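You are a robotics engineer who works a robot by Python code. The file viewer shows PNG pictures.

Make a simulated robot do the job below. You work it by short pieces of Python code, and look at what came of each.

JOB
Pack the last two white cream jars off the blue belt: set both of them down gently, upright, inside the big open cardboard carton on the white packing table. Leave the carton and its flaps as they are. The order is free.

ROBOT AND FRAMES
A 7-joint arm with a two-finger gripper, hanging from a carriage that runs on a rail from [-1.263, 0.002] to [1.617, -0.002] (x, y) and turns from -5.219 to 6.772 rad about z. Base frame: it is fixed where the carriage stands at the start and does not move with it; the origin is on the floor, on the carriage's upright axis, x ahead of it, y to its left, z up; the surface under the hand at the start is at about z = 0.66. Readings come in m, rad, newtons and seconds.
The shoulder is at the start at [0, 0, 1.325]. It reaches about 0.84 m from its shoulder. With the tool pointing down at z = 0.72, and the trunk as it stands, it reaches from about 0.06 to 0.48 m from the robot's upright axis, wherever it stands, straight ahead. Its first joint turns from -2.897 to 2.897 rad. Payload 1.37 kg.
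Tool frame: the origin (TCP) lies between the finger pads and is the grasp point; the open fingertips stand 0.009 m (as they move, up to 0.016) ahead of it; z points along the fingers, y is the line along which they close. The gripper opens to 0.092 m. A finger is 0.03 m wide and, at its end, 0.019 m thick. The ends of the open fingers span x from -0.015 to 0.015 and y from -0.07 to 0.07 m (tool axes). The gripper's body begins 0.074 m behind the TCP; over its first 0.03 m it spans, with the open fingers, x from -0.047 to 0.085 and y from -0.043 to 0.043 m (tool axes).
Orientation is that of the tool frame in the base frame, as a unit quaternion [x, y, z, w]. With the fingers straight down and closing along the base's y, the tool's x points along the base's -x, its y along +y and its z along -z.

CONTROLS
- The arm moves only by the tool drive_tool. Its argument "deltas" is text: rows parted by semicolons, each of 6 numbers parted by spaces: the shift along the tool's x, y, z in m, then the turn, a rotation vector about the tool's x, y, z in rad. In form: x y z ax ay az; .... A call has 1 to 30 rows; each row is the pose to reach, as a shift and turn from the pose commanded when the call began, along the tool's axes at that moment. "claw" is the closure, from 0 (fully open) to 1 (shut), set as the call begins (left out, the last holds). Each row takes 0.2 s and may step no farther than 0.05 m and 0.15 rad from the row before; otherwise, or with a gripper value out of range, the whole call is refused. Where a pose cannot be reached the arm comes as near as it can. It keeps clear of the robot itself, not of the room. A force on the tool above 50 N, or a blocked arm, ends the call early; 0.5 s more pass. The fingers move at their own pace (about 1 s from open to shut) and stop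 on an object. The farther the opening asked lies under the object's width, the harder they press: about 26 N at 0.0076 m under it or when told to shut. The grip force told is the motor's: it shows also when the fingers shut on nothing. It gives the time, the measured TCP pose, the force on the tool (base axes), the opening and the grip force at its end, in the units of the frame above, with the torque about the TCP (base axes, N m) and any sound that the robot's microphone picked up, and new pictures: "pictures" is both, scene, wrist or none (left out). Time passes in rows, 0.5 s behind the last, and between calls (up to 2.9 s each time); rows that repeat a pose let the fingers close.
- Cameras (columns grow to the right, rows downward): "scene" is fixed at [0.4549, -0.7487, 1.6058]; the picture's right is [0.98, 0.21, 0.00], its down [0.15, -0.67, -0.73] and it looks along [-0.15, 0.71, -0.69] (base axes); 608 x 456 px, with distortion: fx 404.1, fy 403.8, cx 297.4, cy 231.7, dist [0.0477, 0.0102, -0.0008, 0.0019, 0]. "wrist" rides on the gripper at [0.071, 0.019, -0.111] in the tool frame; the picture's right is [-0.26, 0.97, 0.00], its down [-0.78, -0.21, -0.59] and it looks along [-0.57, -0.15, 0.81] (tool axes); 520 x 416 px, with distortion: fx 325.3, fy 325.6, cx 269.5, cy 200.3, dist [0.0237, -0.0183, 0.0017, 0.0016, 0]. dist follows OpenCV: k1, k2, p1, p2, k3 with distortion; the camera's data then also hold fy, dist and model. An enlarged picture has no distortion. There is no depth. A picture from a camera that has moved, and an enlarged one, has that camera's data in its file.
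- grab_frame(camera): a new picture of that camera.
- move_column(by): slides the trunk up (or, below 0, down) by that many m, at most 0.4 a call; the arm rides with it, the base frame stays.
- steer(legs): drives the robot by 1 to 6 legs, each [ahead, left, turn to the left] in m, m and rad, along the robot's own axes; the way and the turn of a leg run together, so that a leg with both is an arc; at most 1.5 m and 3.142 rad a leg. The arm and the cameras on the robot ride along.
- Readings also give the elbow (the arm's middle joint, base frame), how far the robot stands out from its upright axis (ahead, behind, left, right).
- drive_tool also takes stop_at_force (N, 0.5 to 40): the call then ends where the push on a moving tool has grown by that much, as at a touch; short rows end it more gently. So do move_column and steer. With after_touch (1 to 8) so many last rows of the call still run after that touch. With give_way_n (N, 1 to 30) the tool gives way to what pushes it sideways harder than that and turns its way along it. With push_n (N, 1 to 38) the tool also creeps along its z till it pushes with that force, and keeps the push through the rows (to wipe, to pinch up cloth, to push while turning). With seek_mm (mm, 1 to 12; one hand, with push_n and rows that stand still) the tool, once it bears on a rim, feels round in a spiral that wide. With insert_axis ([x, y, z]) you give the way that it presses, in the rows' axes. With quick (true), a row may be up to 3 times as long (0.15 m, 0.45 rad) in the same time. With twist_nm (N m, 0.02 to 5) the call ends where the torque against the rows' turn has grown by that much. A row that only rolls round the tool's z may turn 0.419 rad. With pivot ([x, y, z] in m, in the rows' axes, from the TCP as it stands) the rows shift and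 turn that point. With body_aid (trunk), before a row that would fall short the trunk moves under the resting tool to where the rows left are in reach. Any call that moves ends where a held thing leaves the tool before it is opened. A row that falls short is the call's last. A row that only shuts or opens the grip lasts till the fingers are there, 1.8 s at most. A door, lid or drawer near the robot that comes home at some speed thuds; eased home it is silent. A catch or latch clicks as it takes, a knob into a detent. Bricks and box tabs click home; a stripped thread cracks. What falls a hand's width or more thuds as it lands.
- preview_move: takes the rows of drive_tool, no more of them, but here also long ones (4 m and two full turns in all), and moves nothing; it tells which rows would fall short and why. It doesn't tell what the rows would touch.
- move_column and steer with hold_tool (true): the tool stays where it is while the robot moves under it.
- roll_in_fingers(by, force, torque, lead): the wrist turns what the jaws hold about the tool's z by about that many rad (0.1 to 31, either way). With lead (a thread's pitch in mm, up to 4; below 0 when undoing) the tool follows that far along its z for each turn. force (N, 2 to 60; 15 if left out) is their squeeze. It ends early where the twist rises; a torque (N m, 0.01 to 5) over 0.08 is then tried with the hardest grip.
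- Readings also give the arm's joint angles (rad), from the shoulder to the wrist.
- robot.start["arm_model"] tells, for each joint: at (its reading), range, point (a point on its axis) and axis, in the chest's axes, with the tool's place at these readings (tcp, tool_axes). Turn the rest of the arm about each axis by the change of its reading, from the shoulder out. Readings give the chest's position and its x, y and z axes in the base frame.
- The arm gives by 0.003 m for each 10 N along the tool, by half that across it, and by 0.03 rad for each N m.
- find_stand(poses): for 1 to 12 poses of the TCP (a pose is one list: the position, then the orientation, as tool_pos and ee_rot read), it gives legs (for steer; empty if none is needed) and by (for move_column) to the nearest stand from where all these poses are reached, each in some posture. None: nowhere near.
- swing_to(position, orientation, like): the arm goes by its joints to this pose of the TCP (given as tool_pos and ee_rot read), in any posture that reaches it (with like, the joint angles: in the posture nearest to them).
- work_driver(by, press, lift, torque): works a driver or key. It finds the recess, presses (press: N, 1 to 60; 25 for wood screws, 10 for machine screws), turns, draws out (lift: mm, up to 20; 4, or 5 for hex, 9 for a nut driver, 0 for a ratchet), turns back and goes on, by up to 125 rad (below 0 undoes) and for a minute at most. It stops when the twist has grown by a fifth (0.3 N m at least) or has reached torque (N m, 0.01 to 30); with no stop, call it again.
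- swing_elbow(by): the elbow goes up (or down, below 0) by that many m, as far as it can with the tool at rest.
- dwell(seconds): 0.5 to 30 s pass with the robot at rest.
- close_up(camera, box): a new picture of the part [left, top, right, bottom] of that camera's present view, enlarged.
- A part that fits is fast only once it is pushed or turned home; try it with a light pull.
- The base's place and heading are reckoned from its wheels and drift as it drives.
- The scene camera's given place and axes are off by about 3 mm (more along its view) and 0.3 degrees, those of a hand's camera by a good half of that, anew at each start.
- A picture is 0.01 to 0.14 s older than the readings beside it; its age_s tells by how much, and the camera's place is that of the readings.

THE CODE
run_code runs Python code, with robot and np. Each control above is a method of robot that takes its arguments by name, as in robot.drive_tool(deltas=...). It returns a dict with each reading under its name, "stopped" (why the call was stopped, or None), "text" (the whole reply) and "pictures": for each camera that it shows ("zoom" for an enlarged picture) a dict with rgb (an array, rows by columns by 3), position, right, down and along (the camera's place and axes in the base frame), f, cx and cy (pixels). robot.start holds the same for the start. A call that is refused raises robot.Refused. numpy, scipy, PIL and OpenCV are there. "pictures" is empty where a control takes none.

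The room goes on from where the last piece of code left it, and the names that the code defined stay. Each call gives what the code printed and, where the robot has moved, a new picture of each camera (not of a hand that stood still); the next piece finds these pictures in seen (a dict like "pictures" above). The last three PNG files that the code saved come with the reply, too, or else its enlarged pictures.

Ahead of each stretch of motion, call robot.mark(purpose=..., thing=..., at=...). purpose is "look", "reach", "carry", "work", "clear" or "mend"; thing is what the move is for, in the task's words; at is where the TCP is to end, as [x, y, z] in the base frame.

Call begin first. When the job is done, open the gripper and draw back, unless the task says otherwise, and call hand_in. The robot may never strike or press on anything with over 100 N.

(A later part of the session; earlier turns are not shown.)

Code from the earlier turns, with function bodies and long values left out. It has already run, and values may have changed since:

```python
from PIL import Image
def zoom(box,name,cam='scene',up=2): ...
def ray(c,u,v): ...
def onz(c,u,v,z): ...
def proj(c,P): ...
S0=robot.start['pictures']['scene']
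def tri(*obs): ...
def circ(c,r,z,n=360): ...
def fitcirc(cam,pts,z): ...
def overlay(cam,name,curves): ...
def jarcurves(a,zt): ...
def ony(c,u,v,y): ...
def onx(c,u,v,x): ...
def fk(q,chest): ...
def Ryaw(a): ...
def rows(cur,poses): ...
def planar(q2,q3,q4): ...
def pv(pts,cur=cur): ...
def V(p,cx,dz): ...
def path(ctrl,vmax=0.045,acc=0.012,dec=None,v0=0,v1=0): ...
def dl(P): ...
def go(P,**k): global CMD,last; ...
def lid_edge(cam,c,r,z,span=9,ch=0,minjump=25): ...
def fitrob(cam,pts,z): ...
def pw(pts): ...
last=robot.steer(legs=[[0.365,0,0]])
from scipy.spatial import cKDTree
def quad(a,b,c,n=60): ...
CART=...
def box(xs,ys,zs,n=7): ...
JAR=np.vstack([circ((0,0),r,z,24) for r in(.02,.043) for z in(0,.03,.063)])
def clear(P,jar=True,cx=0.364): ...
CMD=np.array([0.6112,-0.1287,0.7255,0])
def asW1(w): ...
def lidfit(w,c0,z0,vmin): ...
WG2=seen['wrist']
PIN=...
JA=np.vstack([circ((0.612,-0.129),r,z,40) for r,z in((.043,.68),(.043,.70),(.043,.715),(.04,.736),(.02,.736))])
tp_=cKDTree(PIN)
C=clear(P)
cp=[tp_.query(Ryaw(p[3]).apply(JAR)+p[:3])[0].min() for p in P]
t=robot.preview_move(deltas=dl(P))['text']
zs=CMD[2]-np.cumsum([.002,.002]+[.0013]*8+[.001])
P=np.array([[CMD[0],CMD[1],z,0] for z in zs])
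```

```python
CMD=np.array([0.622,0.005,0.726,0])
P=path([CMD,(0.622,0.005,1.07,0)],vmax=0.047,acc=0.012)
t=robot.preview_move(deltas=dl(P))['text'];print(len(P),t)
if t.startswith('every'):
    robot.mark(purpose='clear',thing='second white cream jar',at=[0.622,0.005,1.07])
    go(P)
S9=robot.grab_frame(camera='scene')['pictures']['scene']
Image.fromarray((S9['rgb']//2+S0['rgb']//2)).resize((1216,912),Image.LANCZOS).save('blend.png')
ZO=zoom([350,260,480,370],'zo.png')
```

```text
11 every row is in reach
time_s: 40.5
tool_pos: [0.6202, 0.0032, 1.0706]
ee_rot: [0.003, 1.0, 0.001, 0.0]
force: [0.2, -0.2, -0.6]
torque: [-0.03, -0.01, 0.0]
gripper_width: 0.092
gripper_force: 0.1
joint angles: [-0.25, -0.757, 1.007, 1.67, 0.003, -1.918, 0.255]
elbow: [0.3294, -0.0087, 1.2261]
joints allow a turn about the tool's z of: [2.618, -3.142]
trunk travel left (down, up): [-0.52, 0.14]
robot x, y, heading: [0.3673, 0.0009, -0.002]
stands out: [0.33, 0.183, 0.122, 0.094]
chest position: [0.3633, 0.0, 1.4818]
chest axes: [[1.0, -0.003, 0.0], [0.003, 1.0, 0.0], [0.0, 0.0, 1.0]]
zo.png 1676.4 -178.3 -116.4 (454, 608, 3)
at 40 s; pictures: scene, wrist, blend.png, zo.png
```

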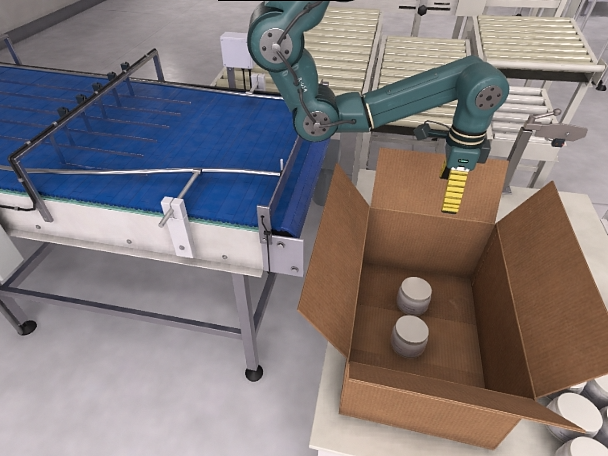

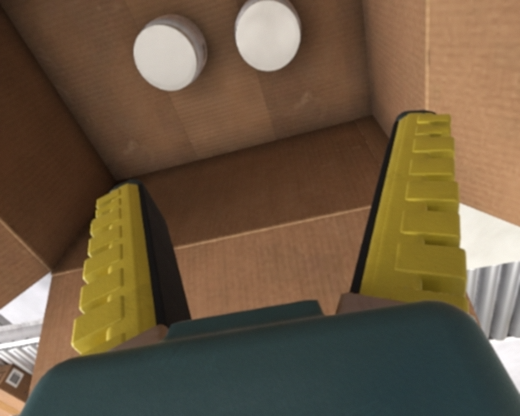

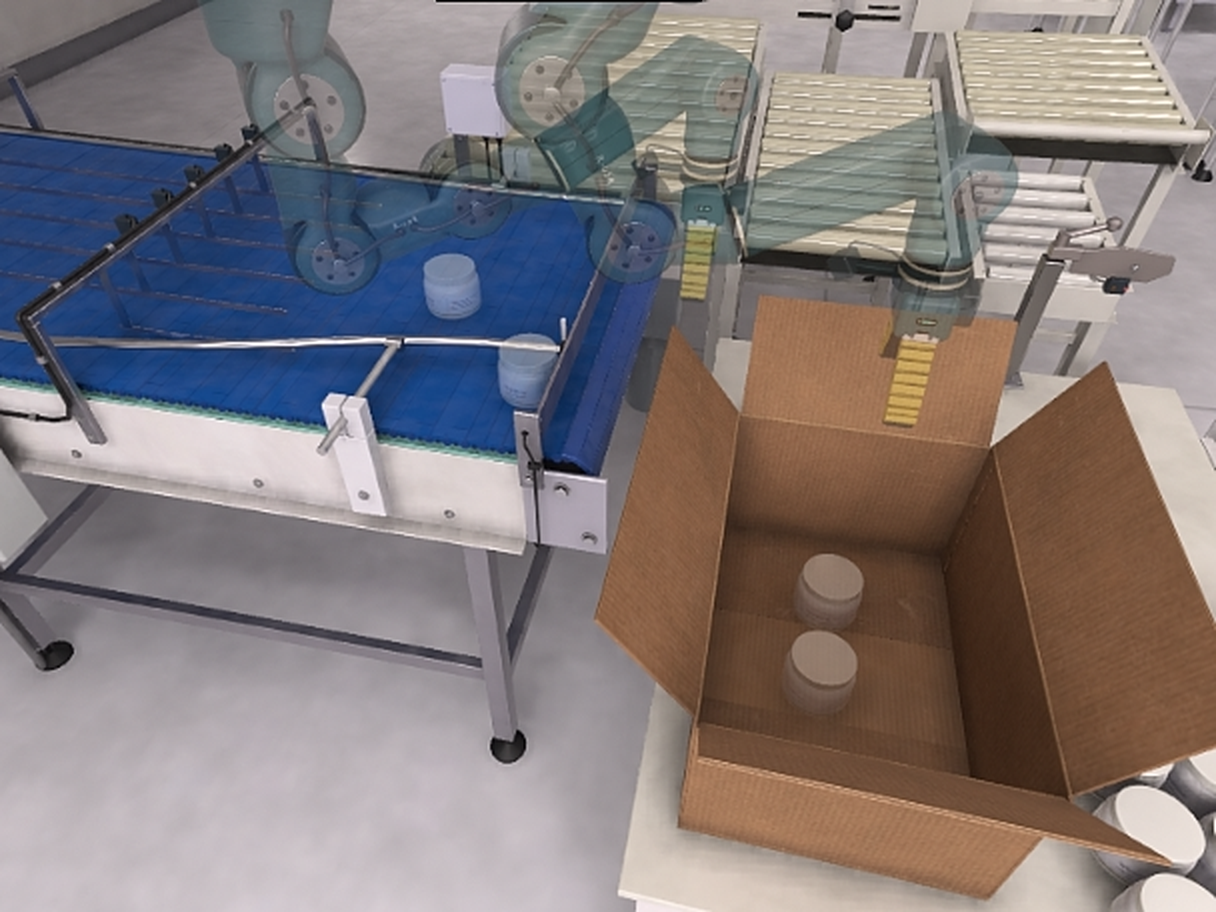

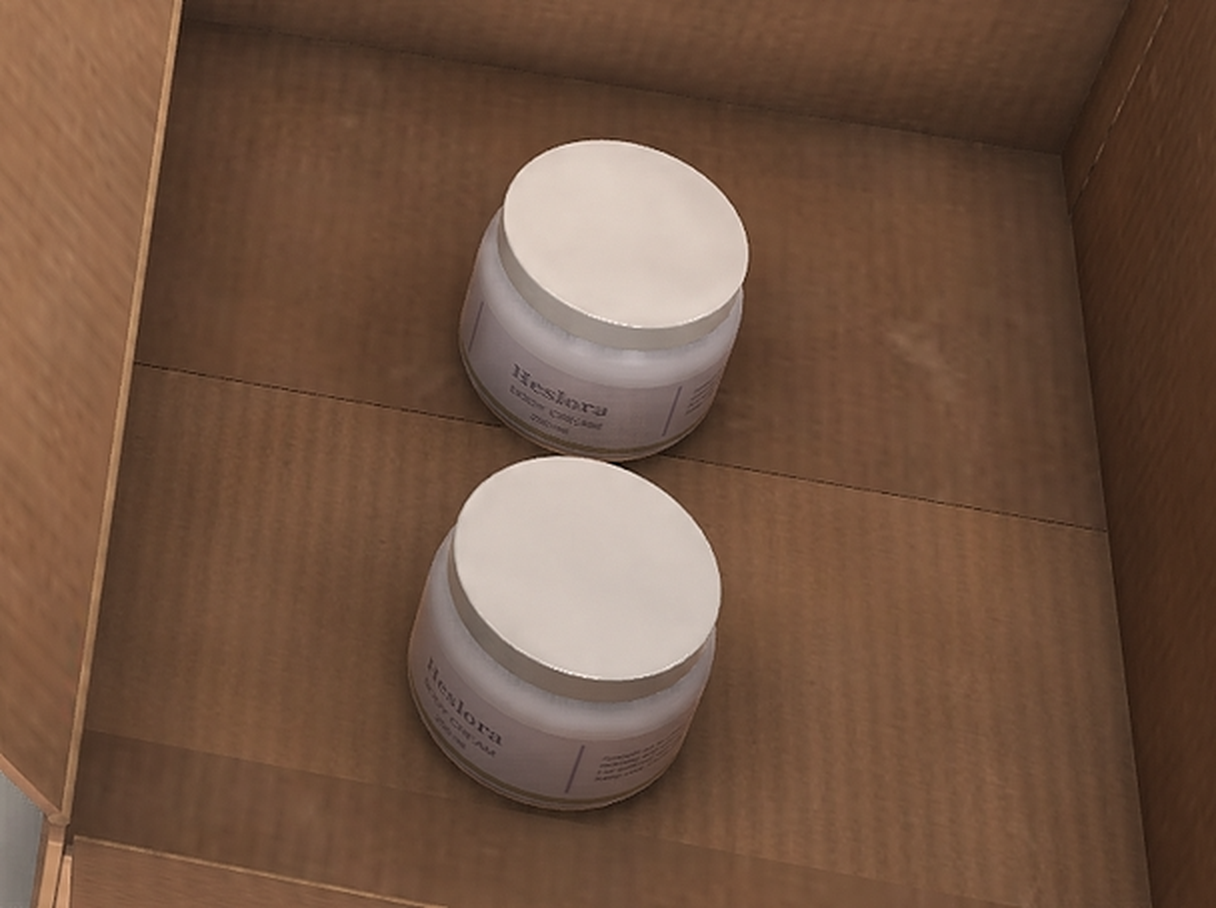

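Request:
hand_in()

```text
Handed in.
```

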